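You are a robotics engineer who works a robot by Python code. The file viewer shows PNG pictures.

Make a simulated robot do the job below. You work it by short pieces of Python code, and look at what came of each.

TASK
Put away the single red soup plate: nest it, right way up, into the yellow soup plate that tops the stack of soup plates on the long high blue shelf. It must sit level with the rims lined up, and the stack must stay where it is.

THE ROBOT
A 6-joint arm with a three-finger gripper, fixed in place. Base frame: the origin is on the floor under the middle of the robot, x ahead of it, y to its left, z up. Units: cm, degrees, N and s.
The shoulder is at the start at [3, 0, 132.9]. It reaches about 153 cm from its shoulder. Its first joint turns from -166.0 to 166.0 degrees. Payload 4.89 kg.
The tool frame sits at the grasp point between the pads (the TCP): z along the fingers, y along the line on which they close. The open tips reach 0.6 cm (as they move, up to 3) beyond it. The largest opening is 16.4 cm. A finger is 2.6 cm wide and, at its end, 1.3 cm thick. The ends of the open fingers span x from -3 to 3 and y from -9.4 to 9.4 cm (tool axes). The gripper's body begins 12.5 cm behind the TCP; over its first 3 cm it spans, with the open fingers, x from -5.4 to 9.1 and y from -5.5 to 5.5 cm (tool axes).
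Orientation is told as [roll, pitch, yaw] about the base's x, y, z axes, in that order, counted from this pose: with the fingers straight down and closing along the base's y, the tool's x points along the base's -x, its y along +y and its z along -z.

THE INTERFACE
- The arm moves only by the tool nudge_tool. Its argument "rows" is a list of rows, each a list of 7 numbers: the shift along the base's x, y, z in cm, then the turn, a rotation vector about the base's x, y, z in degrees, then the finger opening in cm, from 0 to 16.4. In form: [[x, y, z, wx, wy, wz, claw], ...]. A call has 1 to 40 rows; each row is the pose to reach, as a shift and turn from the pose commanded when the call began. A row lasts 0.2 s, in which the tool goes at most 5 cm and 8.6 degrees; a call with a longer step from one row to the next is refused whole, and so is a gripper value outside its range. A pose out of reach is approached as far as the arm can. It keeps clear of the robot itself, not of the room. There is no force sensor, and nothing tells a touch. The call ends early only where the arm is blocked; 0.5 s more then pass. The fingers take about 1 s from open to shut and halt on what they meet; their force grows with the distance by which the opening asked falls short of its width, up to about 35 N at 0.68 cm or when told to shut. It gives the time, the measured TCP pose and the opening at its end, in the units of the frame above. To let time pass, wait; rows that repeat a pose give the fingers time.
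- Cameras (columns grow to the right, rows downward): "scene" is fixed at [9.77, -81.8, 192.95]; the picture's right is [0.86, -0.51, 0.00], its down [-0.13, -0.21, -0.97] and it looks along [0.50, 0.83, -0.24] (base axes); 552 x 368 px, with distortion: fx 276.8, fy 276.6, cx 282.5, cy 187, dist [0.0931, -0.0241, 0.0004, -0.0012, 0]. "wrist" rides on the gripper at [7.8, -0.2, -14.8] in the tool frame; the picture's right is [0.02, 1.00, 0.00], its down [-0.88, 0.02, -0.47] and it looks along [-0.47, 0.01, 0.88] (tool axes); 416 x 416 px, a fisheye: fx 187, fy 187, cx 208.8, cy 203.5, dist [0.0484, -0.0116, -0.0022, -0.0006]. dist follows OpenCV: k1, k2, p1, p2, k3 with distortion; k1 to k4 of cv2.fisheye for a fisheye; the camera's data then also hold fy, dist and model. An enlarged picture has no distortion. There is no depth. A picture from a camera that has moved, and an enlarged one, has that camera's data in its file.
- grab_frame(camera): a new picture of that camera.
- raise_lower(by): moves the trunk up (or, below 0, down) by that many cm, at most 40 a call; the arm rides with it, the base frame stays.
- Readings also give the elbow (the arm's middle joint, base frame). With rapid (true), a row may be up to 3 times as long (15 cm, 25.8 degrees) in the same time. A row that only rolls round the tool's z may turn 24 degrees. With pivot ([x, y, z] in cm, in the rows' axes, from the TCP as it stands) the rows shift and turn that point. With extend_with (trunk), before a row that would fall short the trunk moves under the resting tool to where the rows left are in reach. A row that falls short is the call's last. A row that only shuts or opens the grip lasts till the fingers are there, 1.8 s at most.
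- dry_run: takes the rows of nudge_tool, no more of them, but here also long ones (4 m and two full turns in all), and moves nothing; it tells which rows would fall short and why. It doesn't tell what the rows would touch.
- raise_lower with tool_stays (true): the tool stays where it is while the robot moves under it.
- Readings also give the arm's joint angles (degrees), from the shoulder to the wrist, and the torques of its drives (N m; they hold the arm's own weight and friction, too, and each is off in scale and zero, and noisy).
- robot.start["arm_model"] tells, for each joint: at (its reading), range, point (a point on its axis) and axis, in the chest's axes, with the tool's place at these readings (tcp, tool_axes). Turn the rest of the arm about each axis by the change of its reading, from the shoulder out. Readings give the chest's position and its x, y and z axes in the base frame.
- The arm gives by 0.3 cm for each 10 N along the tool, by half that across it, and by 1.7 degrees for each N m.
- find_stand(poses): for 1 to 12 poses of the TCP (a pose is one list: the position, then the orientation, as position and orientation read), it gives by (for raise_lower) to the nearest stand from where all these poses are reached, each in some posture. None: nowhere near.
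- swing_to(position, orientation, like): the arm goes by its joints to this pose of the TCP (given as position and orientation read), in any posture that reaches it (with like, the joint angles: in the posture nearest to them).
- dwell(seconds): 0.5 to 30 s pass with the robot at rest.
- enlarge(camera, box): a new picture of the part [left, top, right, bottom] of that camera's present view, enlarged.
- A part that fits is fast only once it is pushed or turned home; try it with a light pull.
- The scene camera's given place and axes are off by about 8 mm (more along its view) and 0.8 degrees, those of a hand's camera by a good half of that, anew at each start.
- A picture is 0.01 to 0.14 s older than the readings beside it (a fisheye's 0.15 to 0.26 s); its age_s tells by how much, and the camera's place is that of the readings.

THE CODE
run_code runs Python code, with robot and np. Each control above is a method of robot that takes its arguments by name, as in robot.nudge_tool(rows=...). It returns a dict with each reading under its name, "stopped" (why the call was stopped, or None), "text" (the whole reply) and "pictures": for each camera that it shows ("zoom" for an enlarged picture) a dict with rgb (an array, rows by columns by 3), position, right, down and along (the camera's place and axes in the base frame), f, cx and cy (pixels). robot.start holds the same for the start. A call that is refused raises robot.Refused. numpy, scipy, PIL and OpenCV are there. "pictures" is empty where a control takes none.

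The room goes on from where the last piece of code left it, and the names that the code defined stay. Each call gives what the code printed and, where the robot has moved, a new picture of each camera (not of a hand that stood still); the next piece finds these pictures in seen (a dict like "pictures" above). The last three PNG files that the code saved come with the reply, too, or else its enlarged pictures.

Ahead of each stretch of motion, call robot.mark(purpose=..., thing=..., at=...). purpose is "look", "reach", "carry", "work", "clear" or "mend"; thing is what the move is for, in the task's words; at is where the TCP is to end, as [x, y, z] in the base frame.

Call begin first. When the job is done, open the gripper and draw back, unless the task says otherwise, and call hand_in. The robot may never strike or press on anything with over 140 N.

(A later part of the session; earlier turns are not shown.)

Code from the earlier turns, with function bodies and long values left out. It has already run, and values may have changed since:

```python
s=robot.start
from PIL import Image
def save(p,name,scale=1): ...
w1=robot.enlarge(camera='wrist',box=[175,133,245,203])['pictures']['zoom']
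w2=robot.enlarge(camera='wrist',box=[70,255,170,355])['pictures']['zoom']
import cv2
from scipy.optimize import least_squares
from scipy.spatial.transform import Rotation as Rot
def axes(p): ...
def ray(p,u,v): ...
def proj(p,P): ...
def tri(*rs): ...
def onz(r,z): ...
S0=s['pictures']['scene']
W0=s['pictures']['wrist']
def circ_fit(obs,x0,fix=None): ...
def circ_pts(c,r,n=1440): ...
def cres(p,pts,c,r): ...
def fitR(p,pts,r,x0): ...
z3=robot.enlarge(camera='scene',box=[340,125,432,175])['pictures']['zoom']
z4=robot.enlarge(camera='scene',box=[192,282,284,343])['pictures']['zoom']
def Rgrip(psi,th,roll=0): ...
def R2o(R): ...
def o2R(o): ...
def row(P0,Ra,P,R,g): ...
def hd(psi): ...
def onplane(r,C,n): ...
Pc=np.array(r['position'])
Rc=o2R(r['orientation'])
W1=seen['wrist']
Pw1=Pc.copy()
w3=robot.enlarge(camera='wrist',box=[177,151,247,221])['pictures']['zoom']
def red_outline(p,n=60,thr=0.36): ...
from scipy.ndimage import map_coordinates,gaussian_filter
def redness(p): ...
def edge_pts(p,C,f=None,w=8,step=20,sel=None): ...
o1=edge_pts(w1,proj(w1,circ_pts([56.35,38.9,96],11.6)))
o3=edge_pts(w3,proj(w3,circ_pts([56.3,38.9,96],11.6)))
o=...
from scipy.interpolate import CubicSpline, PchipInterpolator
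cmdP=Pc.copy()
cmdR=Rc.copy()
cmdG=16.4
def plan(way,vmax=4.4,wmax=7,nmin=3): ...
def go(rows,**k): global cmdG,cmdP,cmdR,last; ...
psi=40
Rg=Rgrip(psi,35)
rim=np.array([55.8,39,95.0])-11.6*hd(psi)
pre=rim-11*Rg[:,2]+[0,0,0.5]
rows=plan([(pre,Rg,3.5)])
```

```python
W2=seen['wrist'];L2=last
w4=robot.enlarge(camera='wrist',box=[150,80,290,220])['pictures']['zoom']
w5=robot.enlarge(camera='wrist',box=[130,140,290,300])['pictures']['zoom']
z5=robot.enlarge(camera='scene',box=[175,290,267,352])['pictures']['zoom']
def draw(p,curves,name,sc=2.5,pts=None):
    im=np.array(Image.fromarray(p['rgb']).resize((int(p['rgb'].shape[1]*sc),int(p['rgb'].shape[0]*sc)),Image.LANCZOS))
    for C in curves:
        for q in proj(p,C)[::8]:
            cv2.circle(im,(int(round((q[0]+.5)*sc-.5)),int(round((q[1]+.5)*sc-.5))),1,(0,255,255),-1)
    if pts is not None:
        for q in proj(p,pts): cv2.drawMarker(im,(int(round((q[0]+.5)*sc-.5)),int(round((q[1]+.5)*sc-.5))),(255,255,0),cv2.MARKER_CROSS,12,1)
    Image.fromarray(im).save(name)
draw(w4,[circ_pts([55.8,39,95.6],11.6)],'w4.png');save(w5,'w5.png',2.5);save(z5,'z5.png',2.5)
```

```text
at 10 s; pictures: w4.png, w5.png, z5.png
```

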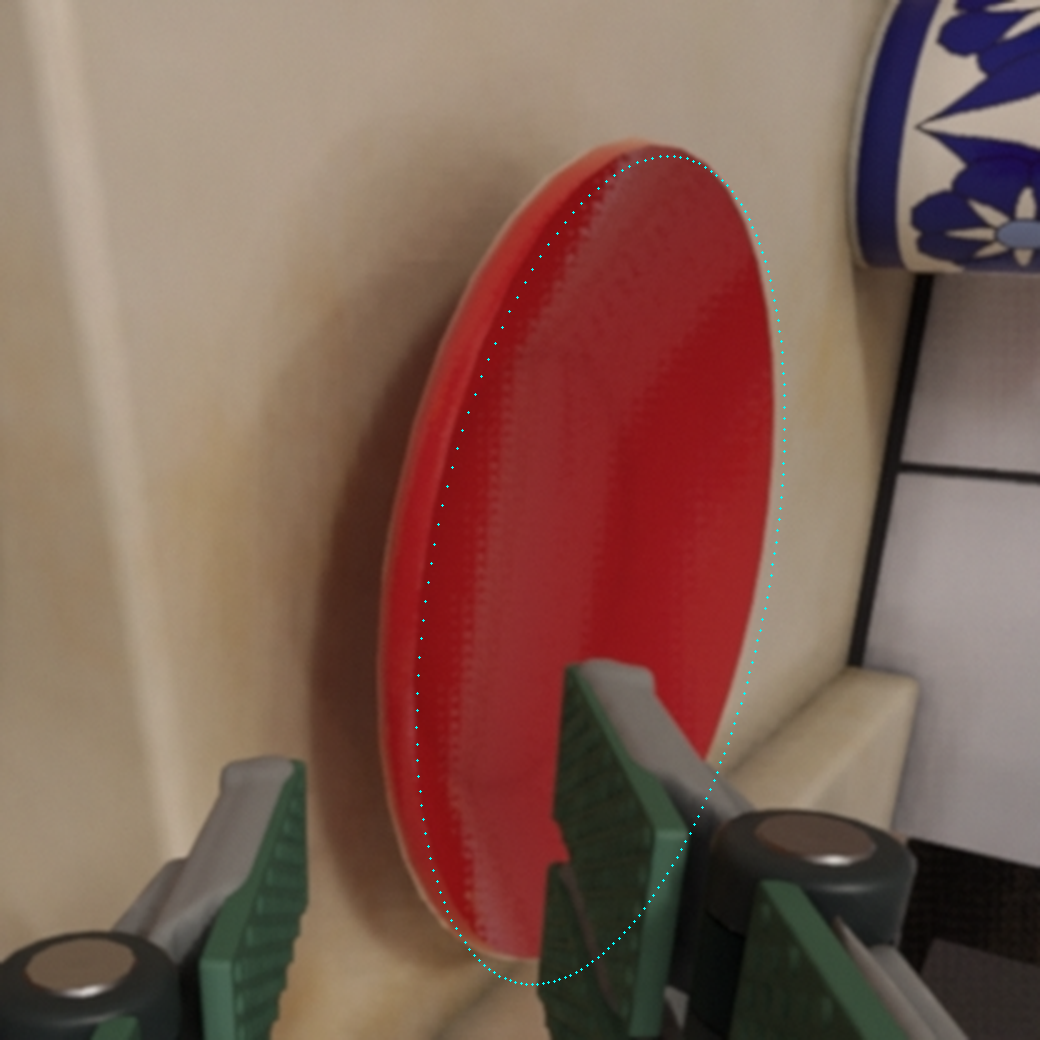

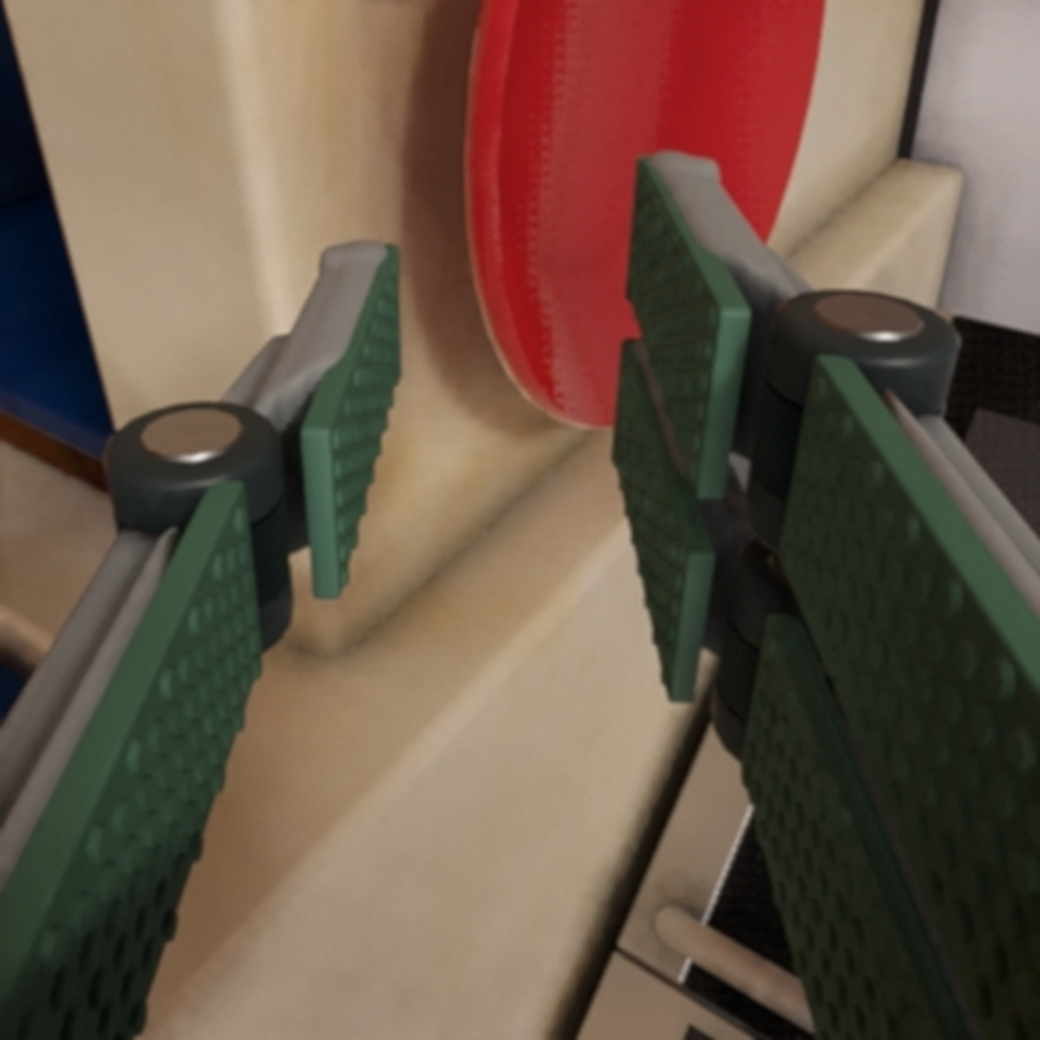

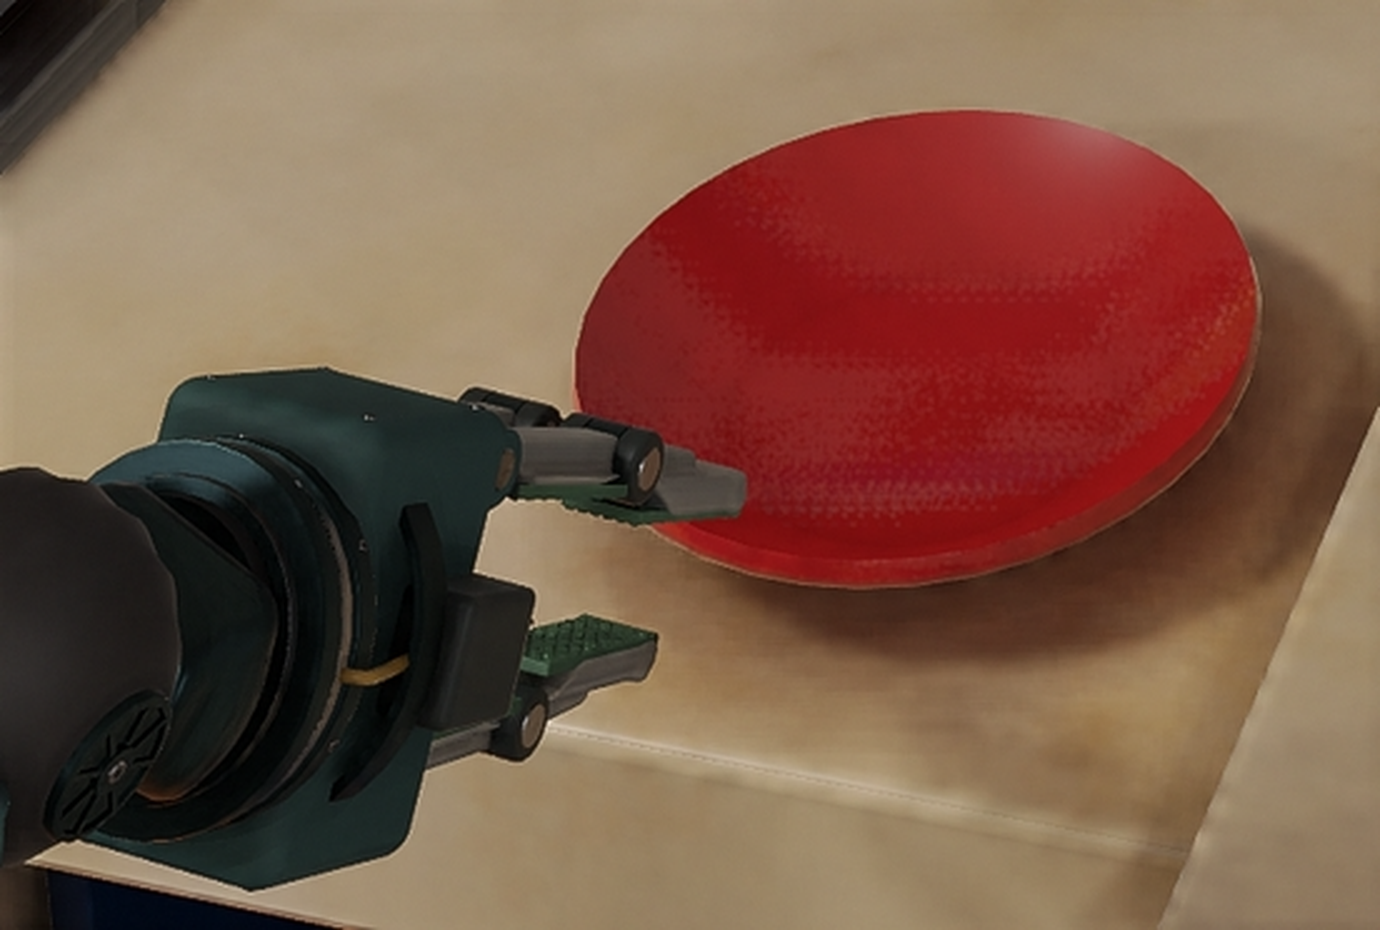

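```python
def tool(L): return np.array(L['position'],float),o2R(L['orientation'])
def toolray(p,L,u,v):
    o,d=ray(p,u,v);P,R=tool(L);return R.T@(o-P),R.T@d
def onx(r,x): o,d=r;return o+d*(x-o[0])/d[0]
def px(q,sc): return (q[0]+.5)/sc-.5,(q[1]+.5)/sc-.5
print(toolray(w5,L2,200,200)[0])
for nm,q,x in [('low tip pad near',(398,249),1.3),('low tip pad far',(399,380),-1.3),('low tip back near',(322,253),1.3),('low pad base near',(329,431),1.3),('low pad base far',(338,597),-1.3),('low pad base back',(303,431),1.3),('low knuckle',(190,436),1.45),('low rib',(272,338),0.7),
   ('up tip pad near',(638,160),3),('up tip pad far1',(627,295),0.4),('up tip pad near2',(623,342),-0.4),('up tip far2',(612,455),-3),('up tip back',(715,162),3),('up base near',(720,310),3),('up base far',(698,497),.4),('up base near2',(692,552),-.4),('up base far2',(671,699),-3),('up knuckle',(868,317),3.15)]:
    print(nm,onx(toolray(w5,L2,*px(q,2.5)),x))
```

```text
[  7.81  -0.02 -14.71]
low tip pad near [ 1.3  -1.89  3.16]
low tip pad far [-1.3  -1.95  3.11]
low tip back near [ 1.3  -3.2   2.88]
low pad base near [ 1.3  -2.13 -3.4 ]
low pad base far [-1.3  -2.17 -3.38]
low pad base back [ 1.3  -2.45 -3.41]
low knuckle [ 1.45 -3.71 -3.84]
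low rib [ 0.7  -3.68  0.58]
up tip pad near [3.   2.26 3.13]
up tip pad far1 [0.4  2.29 3.41]
up tip pad near2 [-0.4   2.24  3.07]
up tip far2 [-3.    2.23  3.32]
up tip back [3.   3.58 3.11]
up base near [ 3.    2.53 -3.35]
up base far [ 0.4   2.54 -3.36]
up base near2 [-0.4   2.53 -3.45]
up base far2 [-3.    2.5  -3.43]
up knuckle [ 3.15  4.09 -3.83]
at 10 s; pictures: none, as the robot has not moved
```

```python
e=robot.grab_frame(camera='wrist');print(e['text'],[k for k in e])
def mount(p,L):
    P,R=tool(L);return R.T@(p['position']-P),R.T@axes(p).T
print(mount(W0,s));print(mount(W1,dict(position=Pw1,orientation=[0,0,.1])));print(mount(W2,L2));print(mount(w5,L2));print(mount(e['pictures']['wrist'],L2))
w6=robot.enlarge(camera='wrist',box=[230,10,340,130])['pictures']['zoom']
save(w6,'w6.png',2.5)
z6=robot.enlarge(camera='scene',box=[180,235,272,297])['pictures']['zoom'];save(z6,'z6.png',2.5)
w7=robot.enlarge(camera='wrist',box=[100,0,300,200])['pictures']['zoom'];save(w7,'w7.png',2.5)
```

```text
taken ['stopped', 'text', 'taken', 'pictures']
(array([  7.88,  -0.22, -14.51]), array([[ 0.02, -0.88, -0.47],
       [ 1.  ,  0.02,  0.01],
       [ 0.  , -0.47,  0.88]]))
(array([  7.79,   0.07, -14.75]), array([[ 0.02, -0.88, -0.47],
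       [ 1.  ,  0.02,  0.01],
       [ 0.  , -0.47,  0.88]]))
(array([  7.81,  -0.02, -14.71]), array([[ 0.02, -0.88, -0.47],
       [ 1.  ,  0.02,  0.01],
       [-0.  , -0.47,  0.88]]))
(array([  7.81,  -0.02, -14.71]), array([[ 0.02, -0.88, -0.47],
       [ 1.  ,  0.02,  0.01],
       [-0.  , -0.47,  0.88]]))
(array([  7.81,  -0.02, -14.71]), array([[ 0.02, -0.88, -0.47],
       [ 1.  ,  0.02,  0.01],
       [-0.  , -0.47,  0.88]]))
at 10 s; pictures: w6.png, z6.png, w7.png
```

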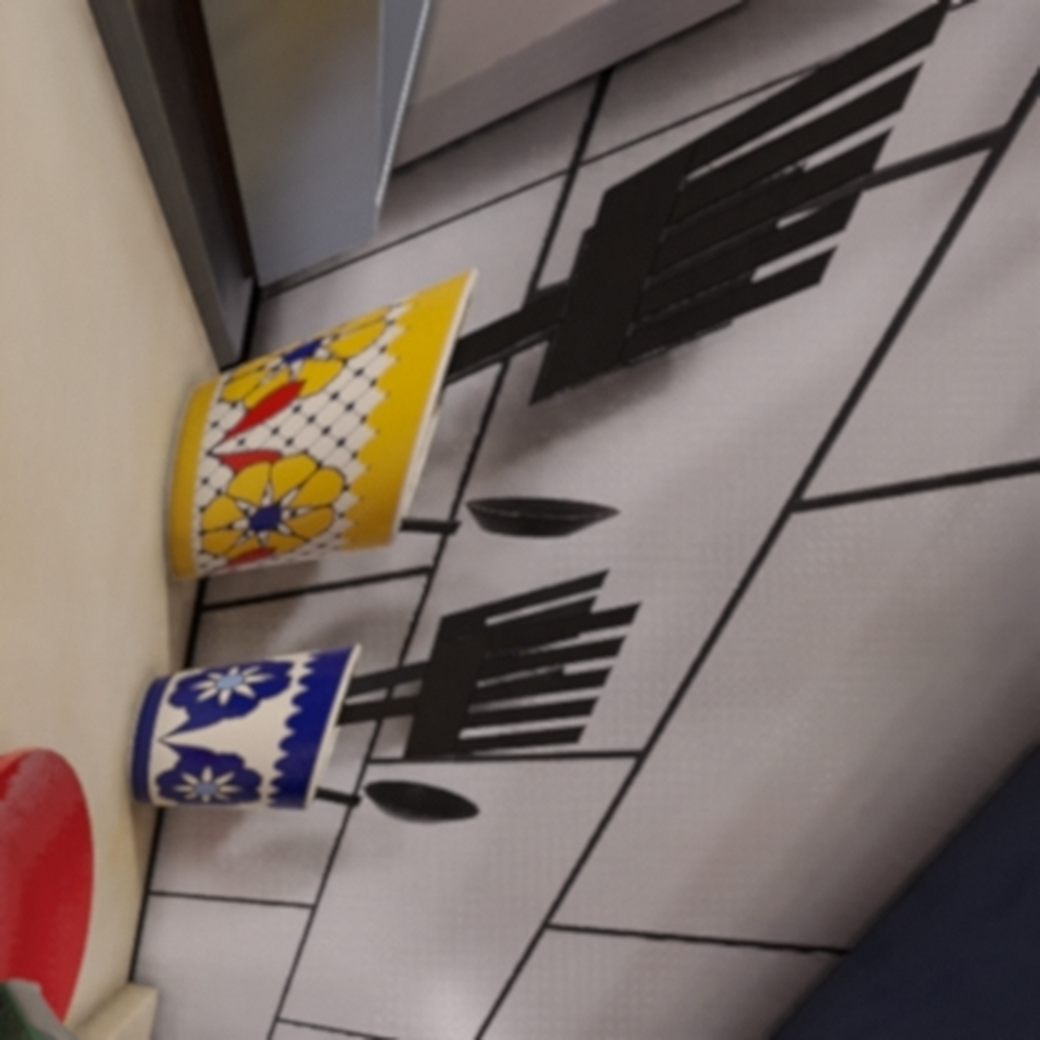

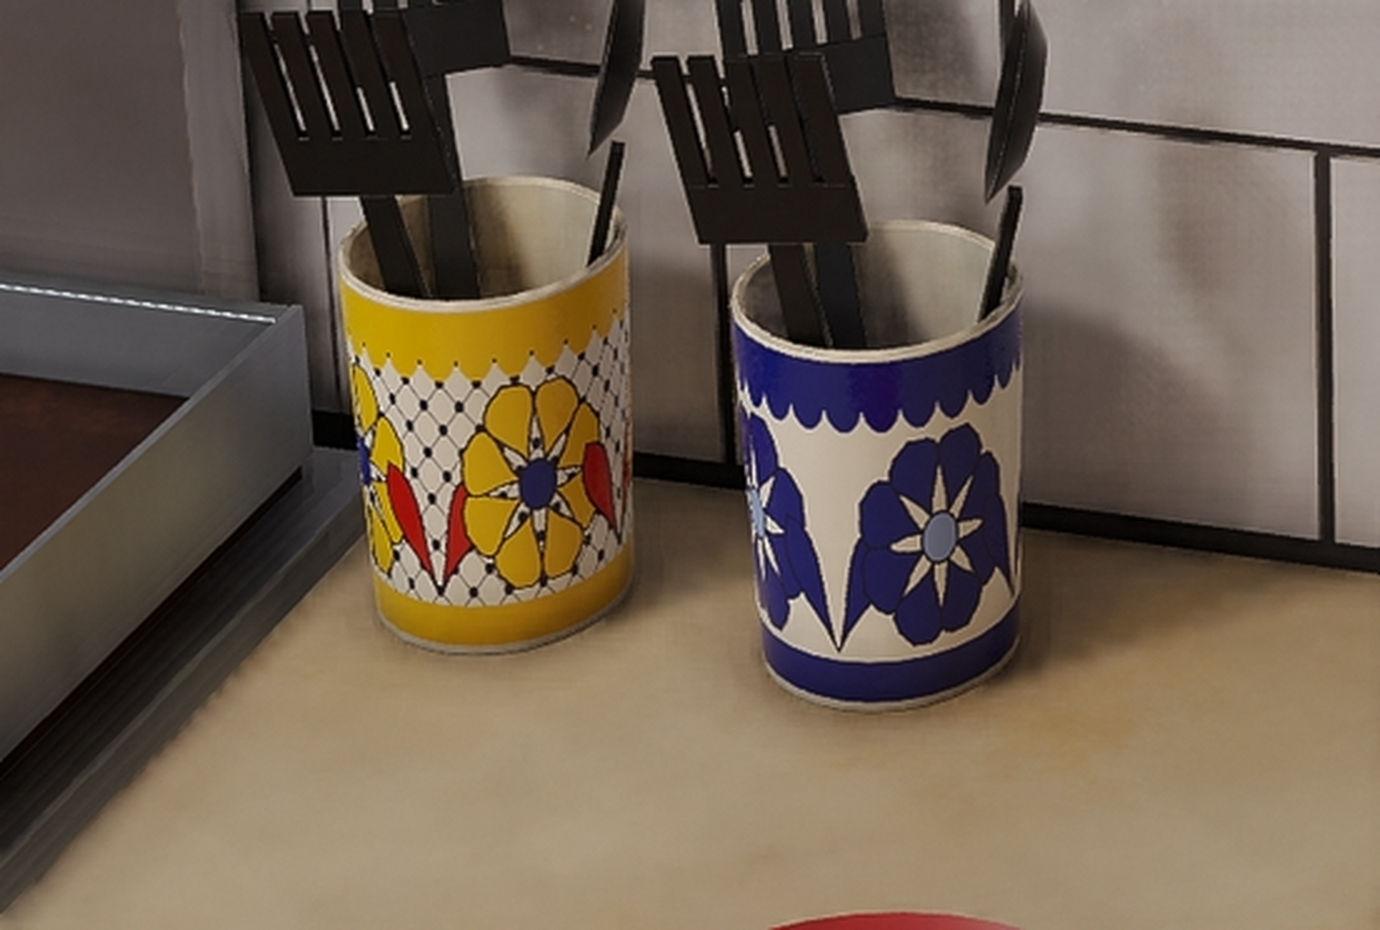

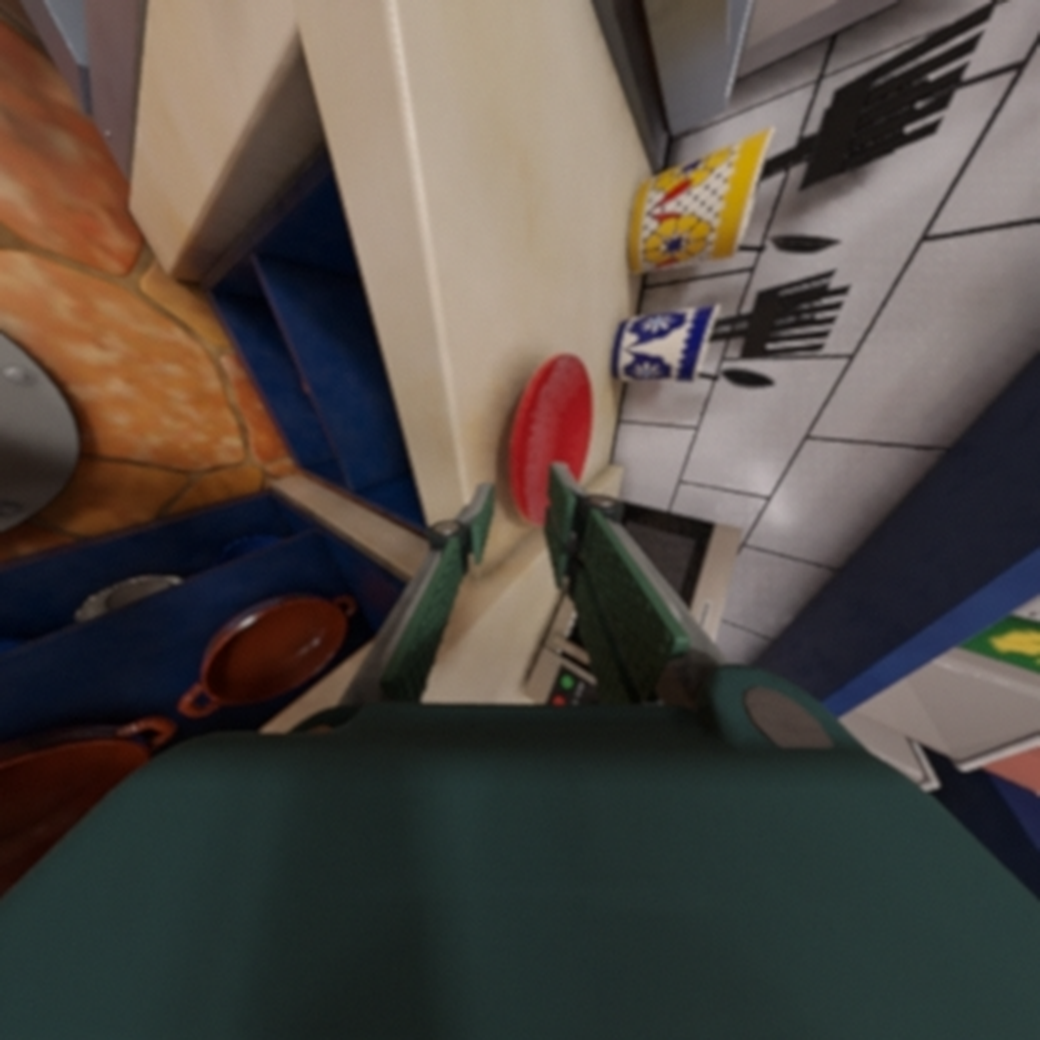

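```python
def corr(p,d,dv=None):
    """camera corrected by d (shift in camera axes, rotvec deg in camera axes); dv: extra shift in base"""
    q=dict(p);A=axes(p);q['position']=p['position']+A.T@d[:3]+(0 if dv is None else dv)
    A2=(A.T@Rot.from_rotvec(d[3:6],degrees=True).as_matrix()).T
    q['right'],q['down'],q['along']=A2;return q
def cres2(p,pts,c,r,Rm=None):
    # distance (px) of points to projected circle, via back-projection to the circle's plane
    t=np.linspace(0,2*np.pi,721);L=np.c_[r*np.cos(t),r*np.sin(t),0*t]
    C=proj(p,np.array(c)+(L if Rm is None else L@Rm.T))
    D=pts[:,None]-C[None,:-1];i=(D**2).sum(2).argmin(1);a=C[(i+1)%720]-C[(i-1)%720];a/=np.linalg.norm(a,axis=1)[:,None]
    d=pts-C[i];return a[:,0]*d[:,1]-a[:,1]*d[:,0]
P25=lambda L:np.array([px(q,2.5) for q in L])
M=[((539,483),(264,517)),((939,537),(207,790)),((839,652),(157,739)),((441,595),(212,452)),((1327,540),(152,892)),((1322,155),(313,906)),((652,57),(607,571)),((699,243),(441,617)),((866,241),(406,757)),((822,54),(581,740)),((293,194),(606,190)),((455,192),(531,403)),((407,8),(820,281))]
mz=P25([m[0] for m in M]);mw=P25([m[1] for m in M])
X0=np.array([tri(ray(z6,*a),ray(w6,*b))[0] for a,b in zip(mz,mw)]);print([round(tri(ray(z6,*a),ray(w6,*b))[1][0],2) for a,b in zip(mz,mw)])
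# rim top edge (crest) points and outer silhouette points
w4top=P25([(700,163),(735,200),(762,270),(774,350),(775,430),(768,530),(753,630),(730,710),(418,600),(423,530),(440,450),(470,365),(512,280),(560,212),(415,700),(421,800),(440,880)])
z4top=P25([(720,231),(620,241),(520,272),(430,320),(360,392),(820,243),(900,272),(970,330),(400,617),(480,659),(600,677),(720,669),(830,632),(920,572)])
w4out=P25([(378,640),(383,570),(402,470),(440,345),(490,250),(560,175),(381,740),(397,840)])
z4out=P25([(600,708),(480,689),(400,645),(720,698),(830,661),(930,590)])
fw=[((398,249),(1.3,-1,0)),((399,380),(-1.3,-1,0)),((638,160),(3,1,0)),((612,455),(-3,1,0)),((329,431),(1.3,-1,1)),((338,597),(-1.3,-1,1)),((720,310),(3,1,1)),((671,699),(-3,1,1))]
fz=[((657,636),(-1.3,-1,0)),((584,616),(1.3,-1,0)),((549,663),(-1.3,-1,1)),((741,514),(-3,1,0))]
P2m=(np.array(L2['position'])+cmdP)/2;R2m=cmdR
def unpack(x): return dict(ds=x[0:6],dw=x[6:12],v0=x[12:15],v1=x[15:18],v2=x[18:21],c=x[21:24],R=x[24],fg=x[25:29],ro=x[29:31],X=x[31:].reshape(-1,3))
def fpt(u,f): g=u['fg'];return P2m+R2m@np.array([f[0],f[1]*(g[2] if f[2] else g[0]),(g[3] if f[2] else g[1])])
def BA(x,parts=False):
    u=unpack(x);S=lambda p:corr(p,u['ds']);W=lambda p,k:corr(p,u['dw'],u[k]);c=u['c'];R=u['R']
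    r=dict(ps=u['ds']/[.5,.5,.9,.5,.5,.5],pw=u['dw']/[.3,.3,.3,.3,.3,.3],pv=np.r_[u['v0'],u['v1'],u['v2']]/.12,
     mz=(proj(S(z6),u['X'])-mz).ravel()/1.,mw=(proj(W(w6,'v2'),u['X'])-mw).ravel()/1.,
     o1=cres2(W(w1,'v0'),o1[::4],c-[0,0,.4],R+.22)/1.,o3=cres2(W(w3,'v1'),o3[::4],c-[0,0,.4],R+.22)/1.,
     w4=cres2(W(w4,'v2'),w4top,c,R)/1.,z4=cres2(S(z4),z4top,c,R)/1.,
     w4o=cres2(W(w4,'v2'),w4out,c-[0,0,u['ro'][1]],R+u['ro'][0])/1.,z4o=cres2(S(z4),z4out,c-[0,0,u['ro'][1]],R+u['ro'][0])/1.,pro=(u['ro']-[.1,1.0])/.2,
     fw=np.concatenate([proj(W(w5,'v2'),fpt(u,f))[0]-px(q,2.5) for q,f in fw])/1.5,
     fz=np.concatenate([proj(S(z5),fpt(u,f))[0]-px(q,2.5) for q,f in fz])/1.5)
    return r if parts else np.concatenate(list(r.values()))
x0=np.r_[np.zeros(21),55.8,39,95.5,11.35,2.08,3.1,2.3,-3.4,.1,1.0,X0.ravel()]
o=least_squares(BA,x0,loss='soft_l1',x_scale=1.,diff_step=None);U=unpack(o.x)
for k,v in U.items():
    if k!='X':print(k,v)
for k,v in BA(o.x,True).items():print(k,round(float(np.sqrt((v**2).mean())),2),end='; ')
cov=np.linalg.inv(o.jac.T@o.jac);print(np.sqrt(np.diag(cov))[:31]);print(U['X'])
```

```text
[np.float64(0.65), np.float64(0.4), np.float64(0.31), np.float64(0.6), np.float64(0.26), np.float64(0.51), np.float64(0.56), np.float64(0.15), np.float64(0.44), np.float64(0.58), np.float64(1.01), np.float64(0.95), np.float64(0.79)]
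ds [-0.05  0.01  1.01  0.    0.26  0.01]
dw [-0.16  0.44 -0.27  0.62  0.22 -0.22]
v0 [-0.06  0.11 -0.  ]
v1 [0.02 0.   0.05]
v2 [-0.02 -0.12 -0.11]
c [55.41 39.15 95.27]
R 11.479647940318587
fg [ 2.01  2.55  2.27 -3.96]
ro [-0.02  1.09]
ps 0.51; pw 1.2; pv 0.59; mz 0.97; mw 1.3; o1 1.77; o3 0.63; w4 1.13; z4 0.45; w4o 0.47; z4o 0.71; pro 0.54; fw 0.87; fz 1.12; [0.37 0.43 0.55 0.14 0.18 0.19 0.16 0.23 0.3  0.16 0.11 0.2  0.12 0.13 0.12 0.1  0.1  0.12 0.11 0.17 0.17 0.24 0.17 0.18 0.04 0.04 0.35 0.03 0.35 0.09 0.09]
[[ 58.35  81.13  98.12]
 [ 71.18  67.68  98.4 ]
 [ 67.37  69.92  93.03]
 [ 53.87  81.55  93.95]
 [ 90.77  69.84  91.16]
 [ 90.74  69.77 110.11]
 [ 62.2   74.98 119.55]
 [ 62.87  72.75 112.  ]
 [ 68.42  67.65 112.79]
 [ 66.58  66.72 121.81]
 [ 50.09  85.07 112.16]
 [ 55.88  81.21 112.38]
 [ 53.68  79.68 121.85]]
at 10 s; pictures: none, as the robot has not moved
```

```python
BA1=lambda x:np.r_[BA(x),(x[26]-2.92)/.1]
o=least_squares(BA1,o.x,loss='soft_l1');U=unpack(o.x);xBA=o.x.copy()
for k,v in U.items():
    if k!='X':print(k,v)
S=lambda p:corr(p,U['ds']);W=lambda p,k=None:corr(p,U['dw'],None if k is None else U[k])
# cup bases
bz=P25([(860,712),(800,704),(772,685),(930,705),(990,680)]);bw=P25([(131,745),(134,715),(141,690),(133,780)])
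oc=least_squares(lambda x:np.r_[cres2(S(z6),bz,x[:3],x[3]),cres2(W(w6,'v2'),bw,x[:3],x[3]),(np.hypot(*(U['X'][[1,2],:2]-x[:2]).T)-x[3]-.1)*5],[71,73,90.5,5.5]);print('blue cup',oc.x,oc.fun)
# plane sweep
def ortho(p,z,c,h=20,n=200):
    g=np.linspace(-h,h,n);Xg,Yg=np.meshgrid(g,g);Pp=np.c_[c[0]+Xg.ravel(),c[1]+Yg.ravel(),np.full(n*n,z)]
    q=proj(p,Pp).astype(np.float32).reshape(n,n,2);im=cv2.remap(p['rgb'],q[...,0],q[...,1],cv2.INTER_LINEAR)
    ok=(q[...,0]>1)&(q[...,1]>1)&(q[...,0]<p['rgb'].shape[1]-2)&(q[...,1]<p['rgb'].shape[0]-2)
    return im,ok
ims=[ortho(p,90.6,U['c'],22,400)[0] for p in (W(w1,'v0'),W(w4,'v2'),S(z4))]
Image.fromarray(np.hstack(ims)).save('or.png')
# counter front-edge highlight line
ez=P25([(10,789),(200,824),(400,862),(600,900)]);ew=P25([(50,20),(75,200),(105,400),(135,600),(170,830)])
def lres(x):
    A=np.array([50,x[0],x[1]]);d=hd(x[2]);out=[]
    for p,pts in((S(z4),ez),(W(w4,'v2'),ew)):
        for q in pts:
            oo,dd=ray(p,*q);n=np.cross(dd,d);out.append((oo-A)@n/np.linalg.norm(n))
    return out
ol=least_squares(lres,[22,90,136]);print(ol.x,ol.fun)
```

```text
ds [-0.04  0.04  1.17 -0.01  0.3   0.  ]
dw [-0.11  0.33 -0.09  0.52  0.25 -0.19]
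v0 [-0.08  0.11 -0.01]
v1 [0.05 0.02 0.06]
v2 [-0.01 -0.08 -0.21]
c [55.61 39.29 95.11]
R 11.486843240099072
fg [ 2.02  2.89  2.27 -3.64]
ro [-0.02  1.09]
blue cup [71.68 74.35 90.33  6.23] [ 0.3   1.37 -0.37  0.21 -0.35 -0.67  0.15  0.15 -2.16  1.23 -1.82]
[ 23.66  90.29 135.09] [-0.08 -0.01  0.02  0.06  0.09  0.03 -0.   -0.03 -0.07]
at 10 s; pictures: or.png
```

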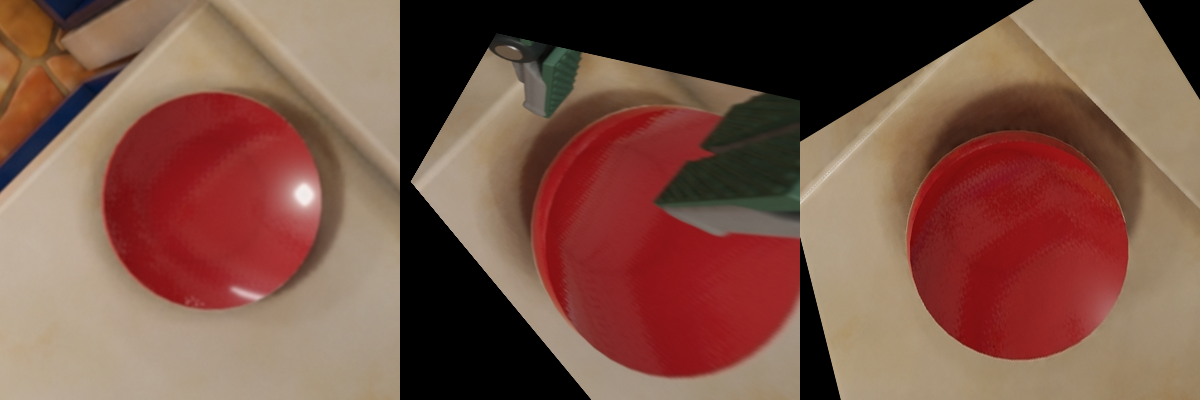

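```python
Cp=U['c'].copy()
G=Cp-11.2*hd(psi)+[0,0,-0.66]+0.15*Rg[:,1]
near=G-4.6*Rg[:,2]
print(G,near)
robot.mark(purpose='reach',thing='red soup plate',at=[float(v) for v in G])
rows=plan([(near,Rg,1.9)],vmax=1.5,nmin=6)
r=go(rows)
L3=r;W3=robot.grab_frame(camera='wrist')['pictures']['wrist']
w8=robot.enlarge(camera='wrist',box=[150,130,270,250])['pictures']['zoom']
z7=robot.enlarge(camera='scene',box=[175,290,267,352])['pictures']['zoom']
draw(W(w8),[circ_pts(Cp,U['R']),circ_pts(Cp-[0,0,1.09],U['R'])],'w8.png');save(z7,'z7.png',2.5)
```

```text
[47.1  32.14 94.58] [44.21 29.72 97.22]
clock: 12.4
position: [44.23, 29.73, 97.06]
orientation: [55.1, -0.2, -50.2]
grip_width: 1.99
joint angles: [-32.3, -21.7, 0.0, 135.3, 10.5, 35.6, 77.0]
joint torques: [0.09, -4.11, 0.05, -22.39, 0.1, -2.37, -0.26]
elbow: [-15.51, -11.88, 153.17]
joints allow a turn about the tool's z of: [90.0, -250.0]
trunk travel left (down, up): [-2.6, 36.4]
chest position: [0.03, 0.05, 97.96]
chest axes: [[1.0, 0.0, 0.0], [0.0, 1.0, 0.0], [0.0, 0.0, 1.0]]
cmd [44.21 29.72 97.22] [ 55.   0. -50.] stopped None
at 12 s; pictures: scene, wrist, w8.png, z7.png
```

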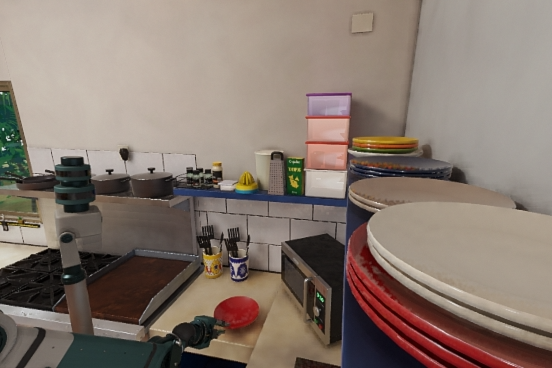

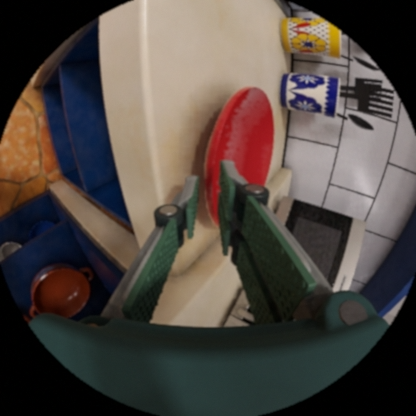

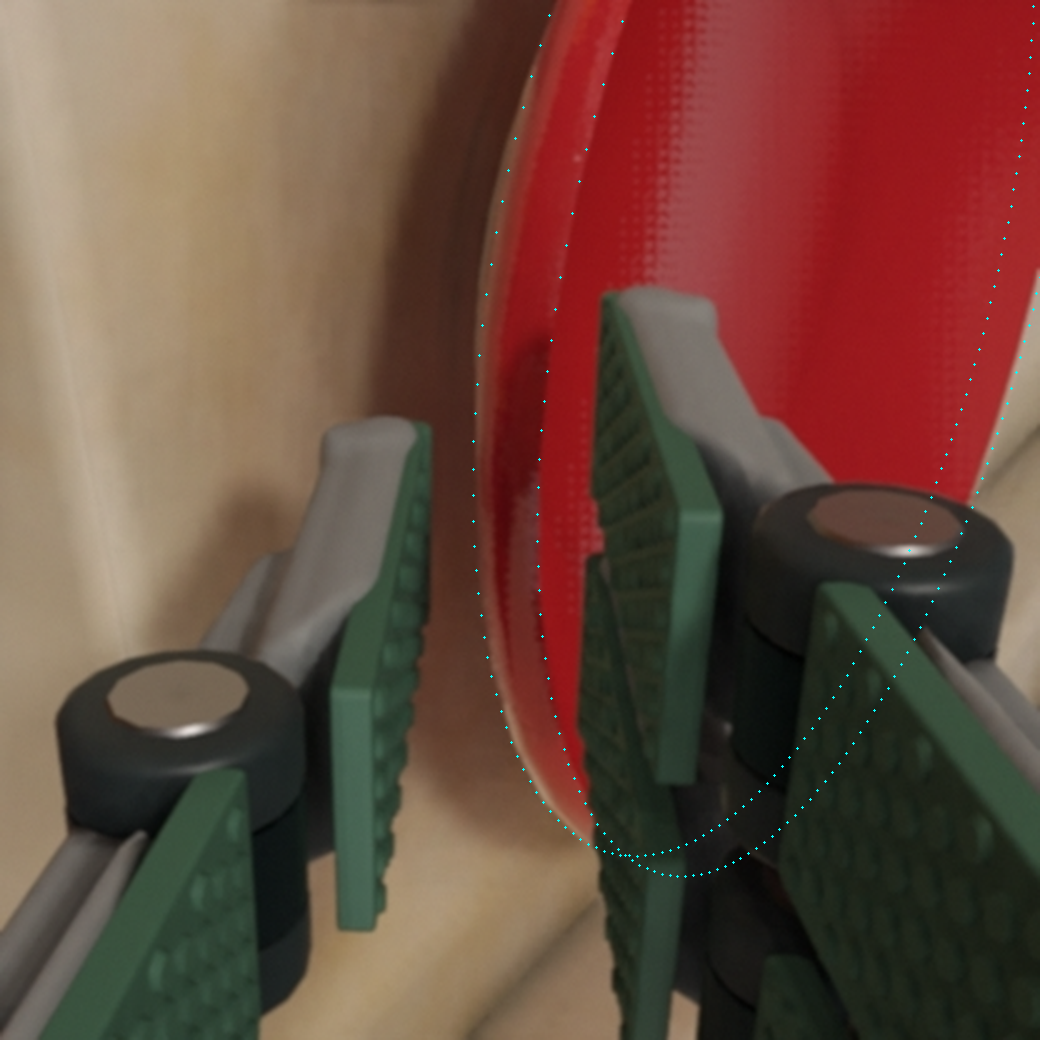

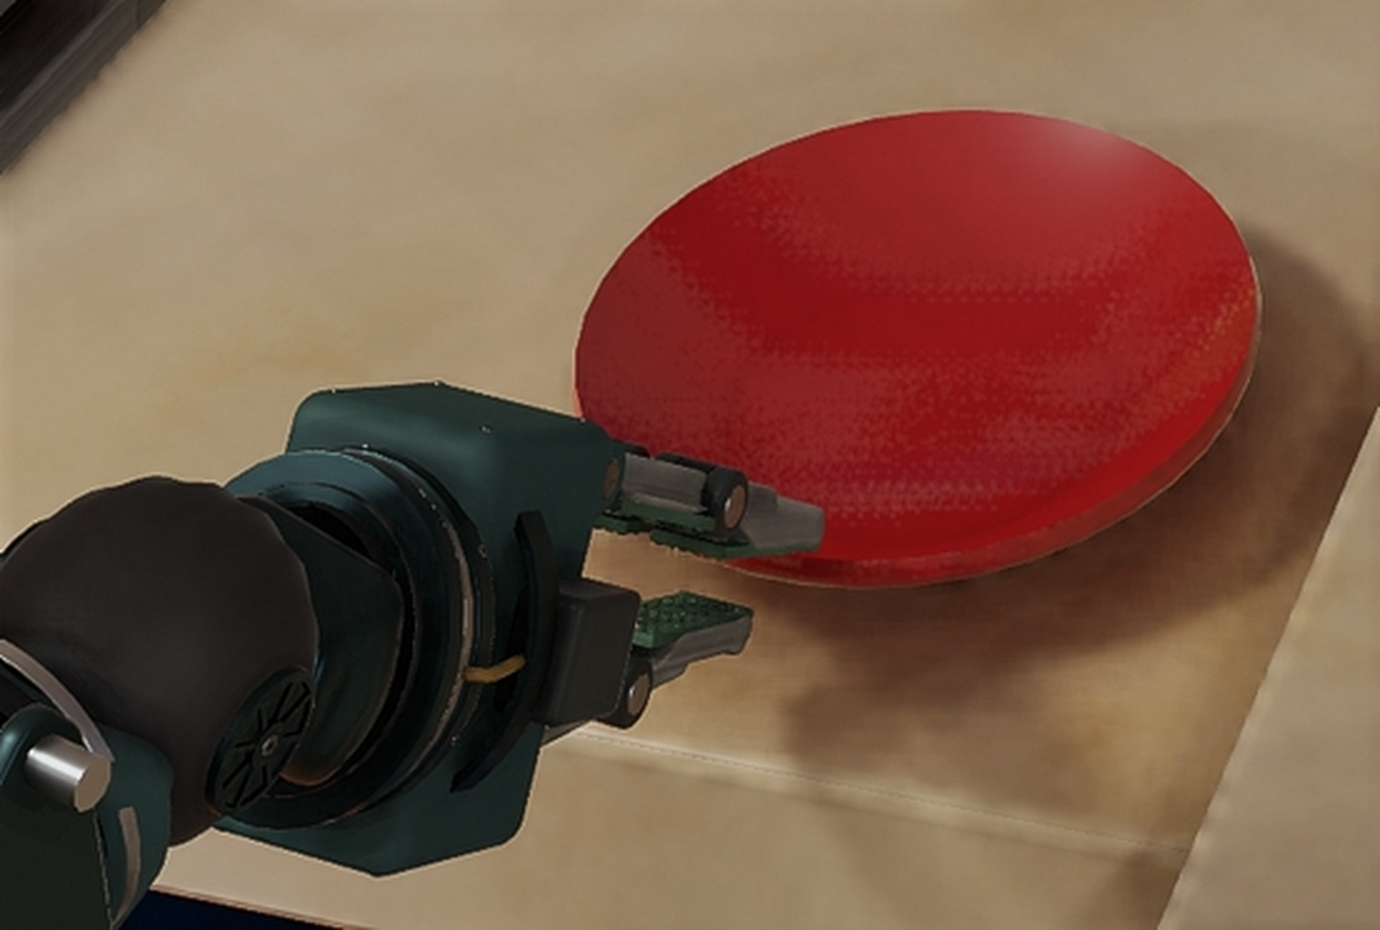

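```python
G2=G+0.15*Rg[:,1]+0.1*Rg[:,2]
robot.mark(purpose='reach',thing='red soup plate',at=[float(v) for v in G2])
rows=plan([(G2,Rg,1.9)],vmax=1.1,nmin=6)
rows+= [rows[-1][:6]+[0.0]]
r=go(rows)
L4=r;W4=robot.grab_frame(camera='wrist')['pictures']['wrist']
w9=robot.enlarge(camera='wrist',box=[130,70,320,260])['pictures']['zoom']
z8=robot.enlarge(camera='scene',box=[175,290,267,352])['pictures']['zoom']
draw(W(w9),[circ_pts(Cp,U['R']),circ_pts(Cp-[0,0,1.09],U['R'])],'w9.png');draw(S(z8),[circ_pts(Cp,U['R'])],'z8.png')
```

```text
clock: 15.2
position: [47.32, 32.44, 94.55]
orientation: [54.1, 0.0, -50.1]
grip_width: 0.81
joint angles: [-33.3, -11.1, 0.0, 143.8, 8.9, 36.4, 78.9]
joint torques: [0.43, -10.17, 0.02, -19.64, 0.37, -3.26, -0.61]
elbow: [-6.39, -6.28, 156.2]
joints allow a turn about the tool's z of: [90.0, -250.0]
trunk travel left (down, up): [-2.6, 36.4]
chest position: [0.03, 0.05, 97.96]
chest axes: [[1.0, 0.0, 0.0], [0.0, 1.0, -0.0001], [0.0, 0.0001, 1.0]]
cmd [47.22 32.25 94.64] [ 55.   0. -50.] stopped None
at 15 s; pictures: scene, wrist, w9.png, z8.png
```

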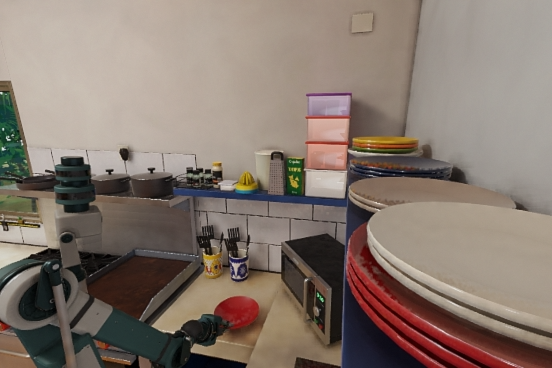

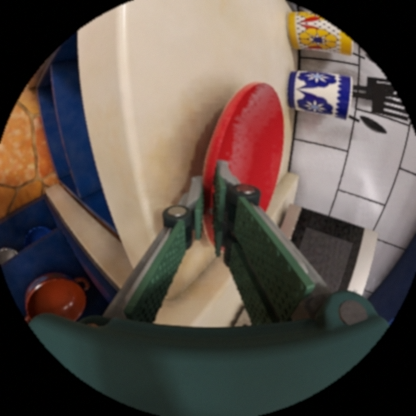

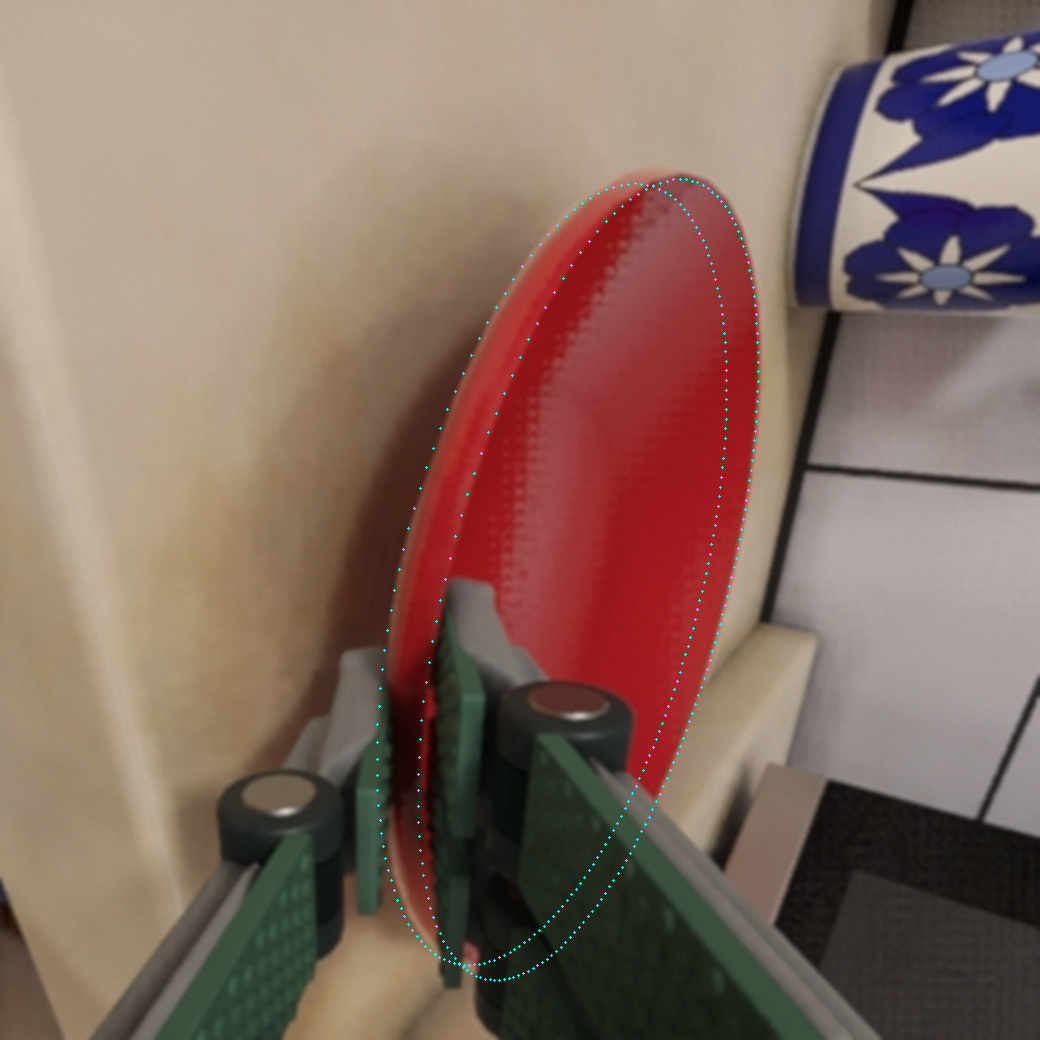

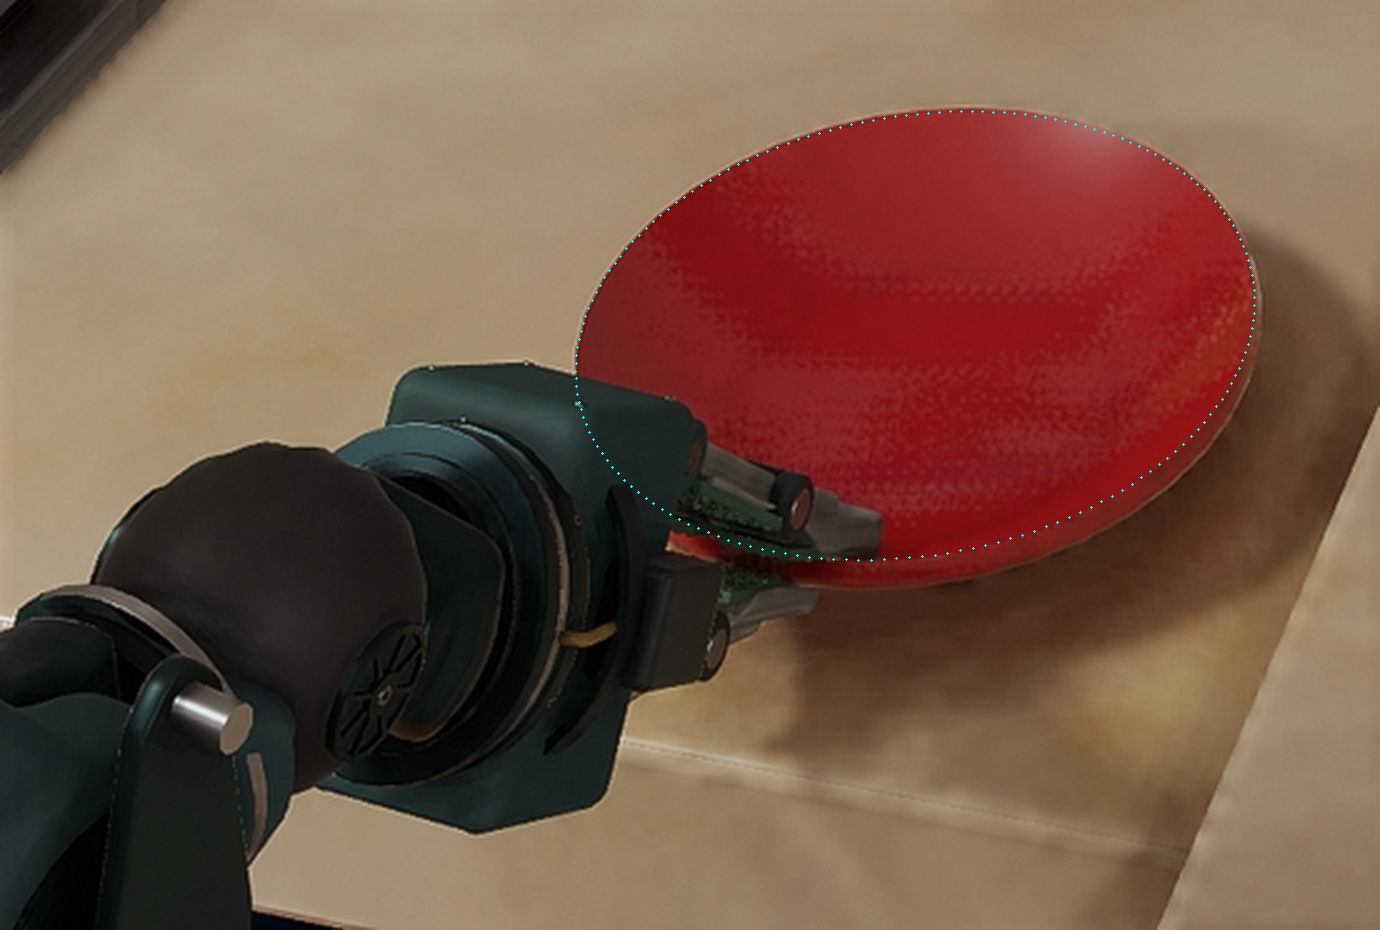

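```python
def linetri(obs,x0):
    # horizontal line: signed distance from origin x[0] along normal azimuth x[2], height x[1]
    def f(x):
        A=x[0]*hd(x[2])+[0,0,x[1]];d=hd(x[2]+90);out=[]
        for p,pts in obs:
            for q in pts:
                oo,dd=ray(p,*q);n=np.cross(dd,d);out.append((oo-A)@n/np.linalg.norm(n))
        return out+[(abs(x[2])-45)*.5]
    o=least_squares(f,x0);return o.x,o.fun
print('low shelf',linetri([(S(S0),P25([(440,473),(600,483),(860,500)])),(W(W0),P25([(735,490),(600,582),(500,658),(385,735)]))],[85,155,45]))
print('high shelf',linetri([(S(z3),P25([(140,520),(136,700),(133,900)])),(W(w2),np.array([(390,100),(550,180),(700,257),(805,312)])/2)],[63,176,-45]))
c1=robot.enlarge(camera='scene',box=[280,80,440,210])['pictures']['zoom'];save(c1,'c1.png',2.5)
def crop(p,box,sc,name):
    Image.fromarray(p['rgb']).crop(box).resize(((box[2]-box[0])*sc,(box[3]-box[1])*sc),Image.LANCZOS).save(name)
crop(W0,(130,240,260,340),8,'c2.png')
```

```text
low shelf (array([ 88.43, 151.98,  45.51]), array([-0.04, -0.  ,  0.01,  0.72, -1.03, -0.12,  0.46,  0.25]))
high shelf (array([ 64.64, 175.68, -44.44]), array([ 0.01, -0.01,  0.  ,  0.35,  0.04, -0.16, -0.23, -0.28]))
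at 15 s; pictures: c1.png, c2.png
```

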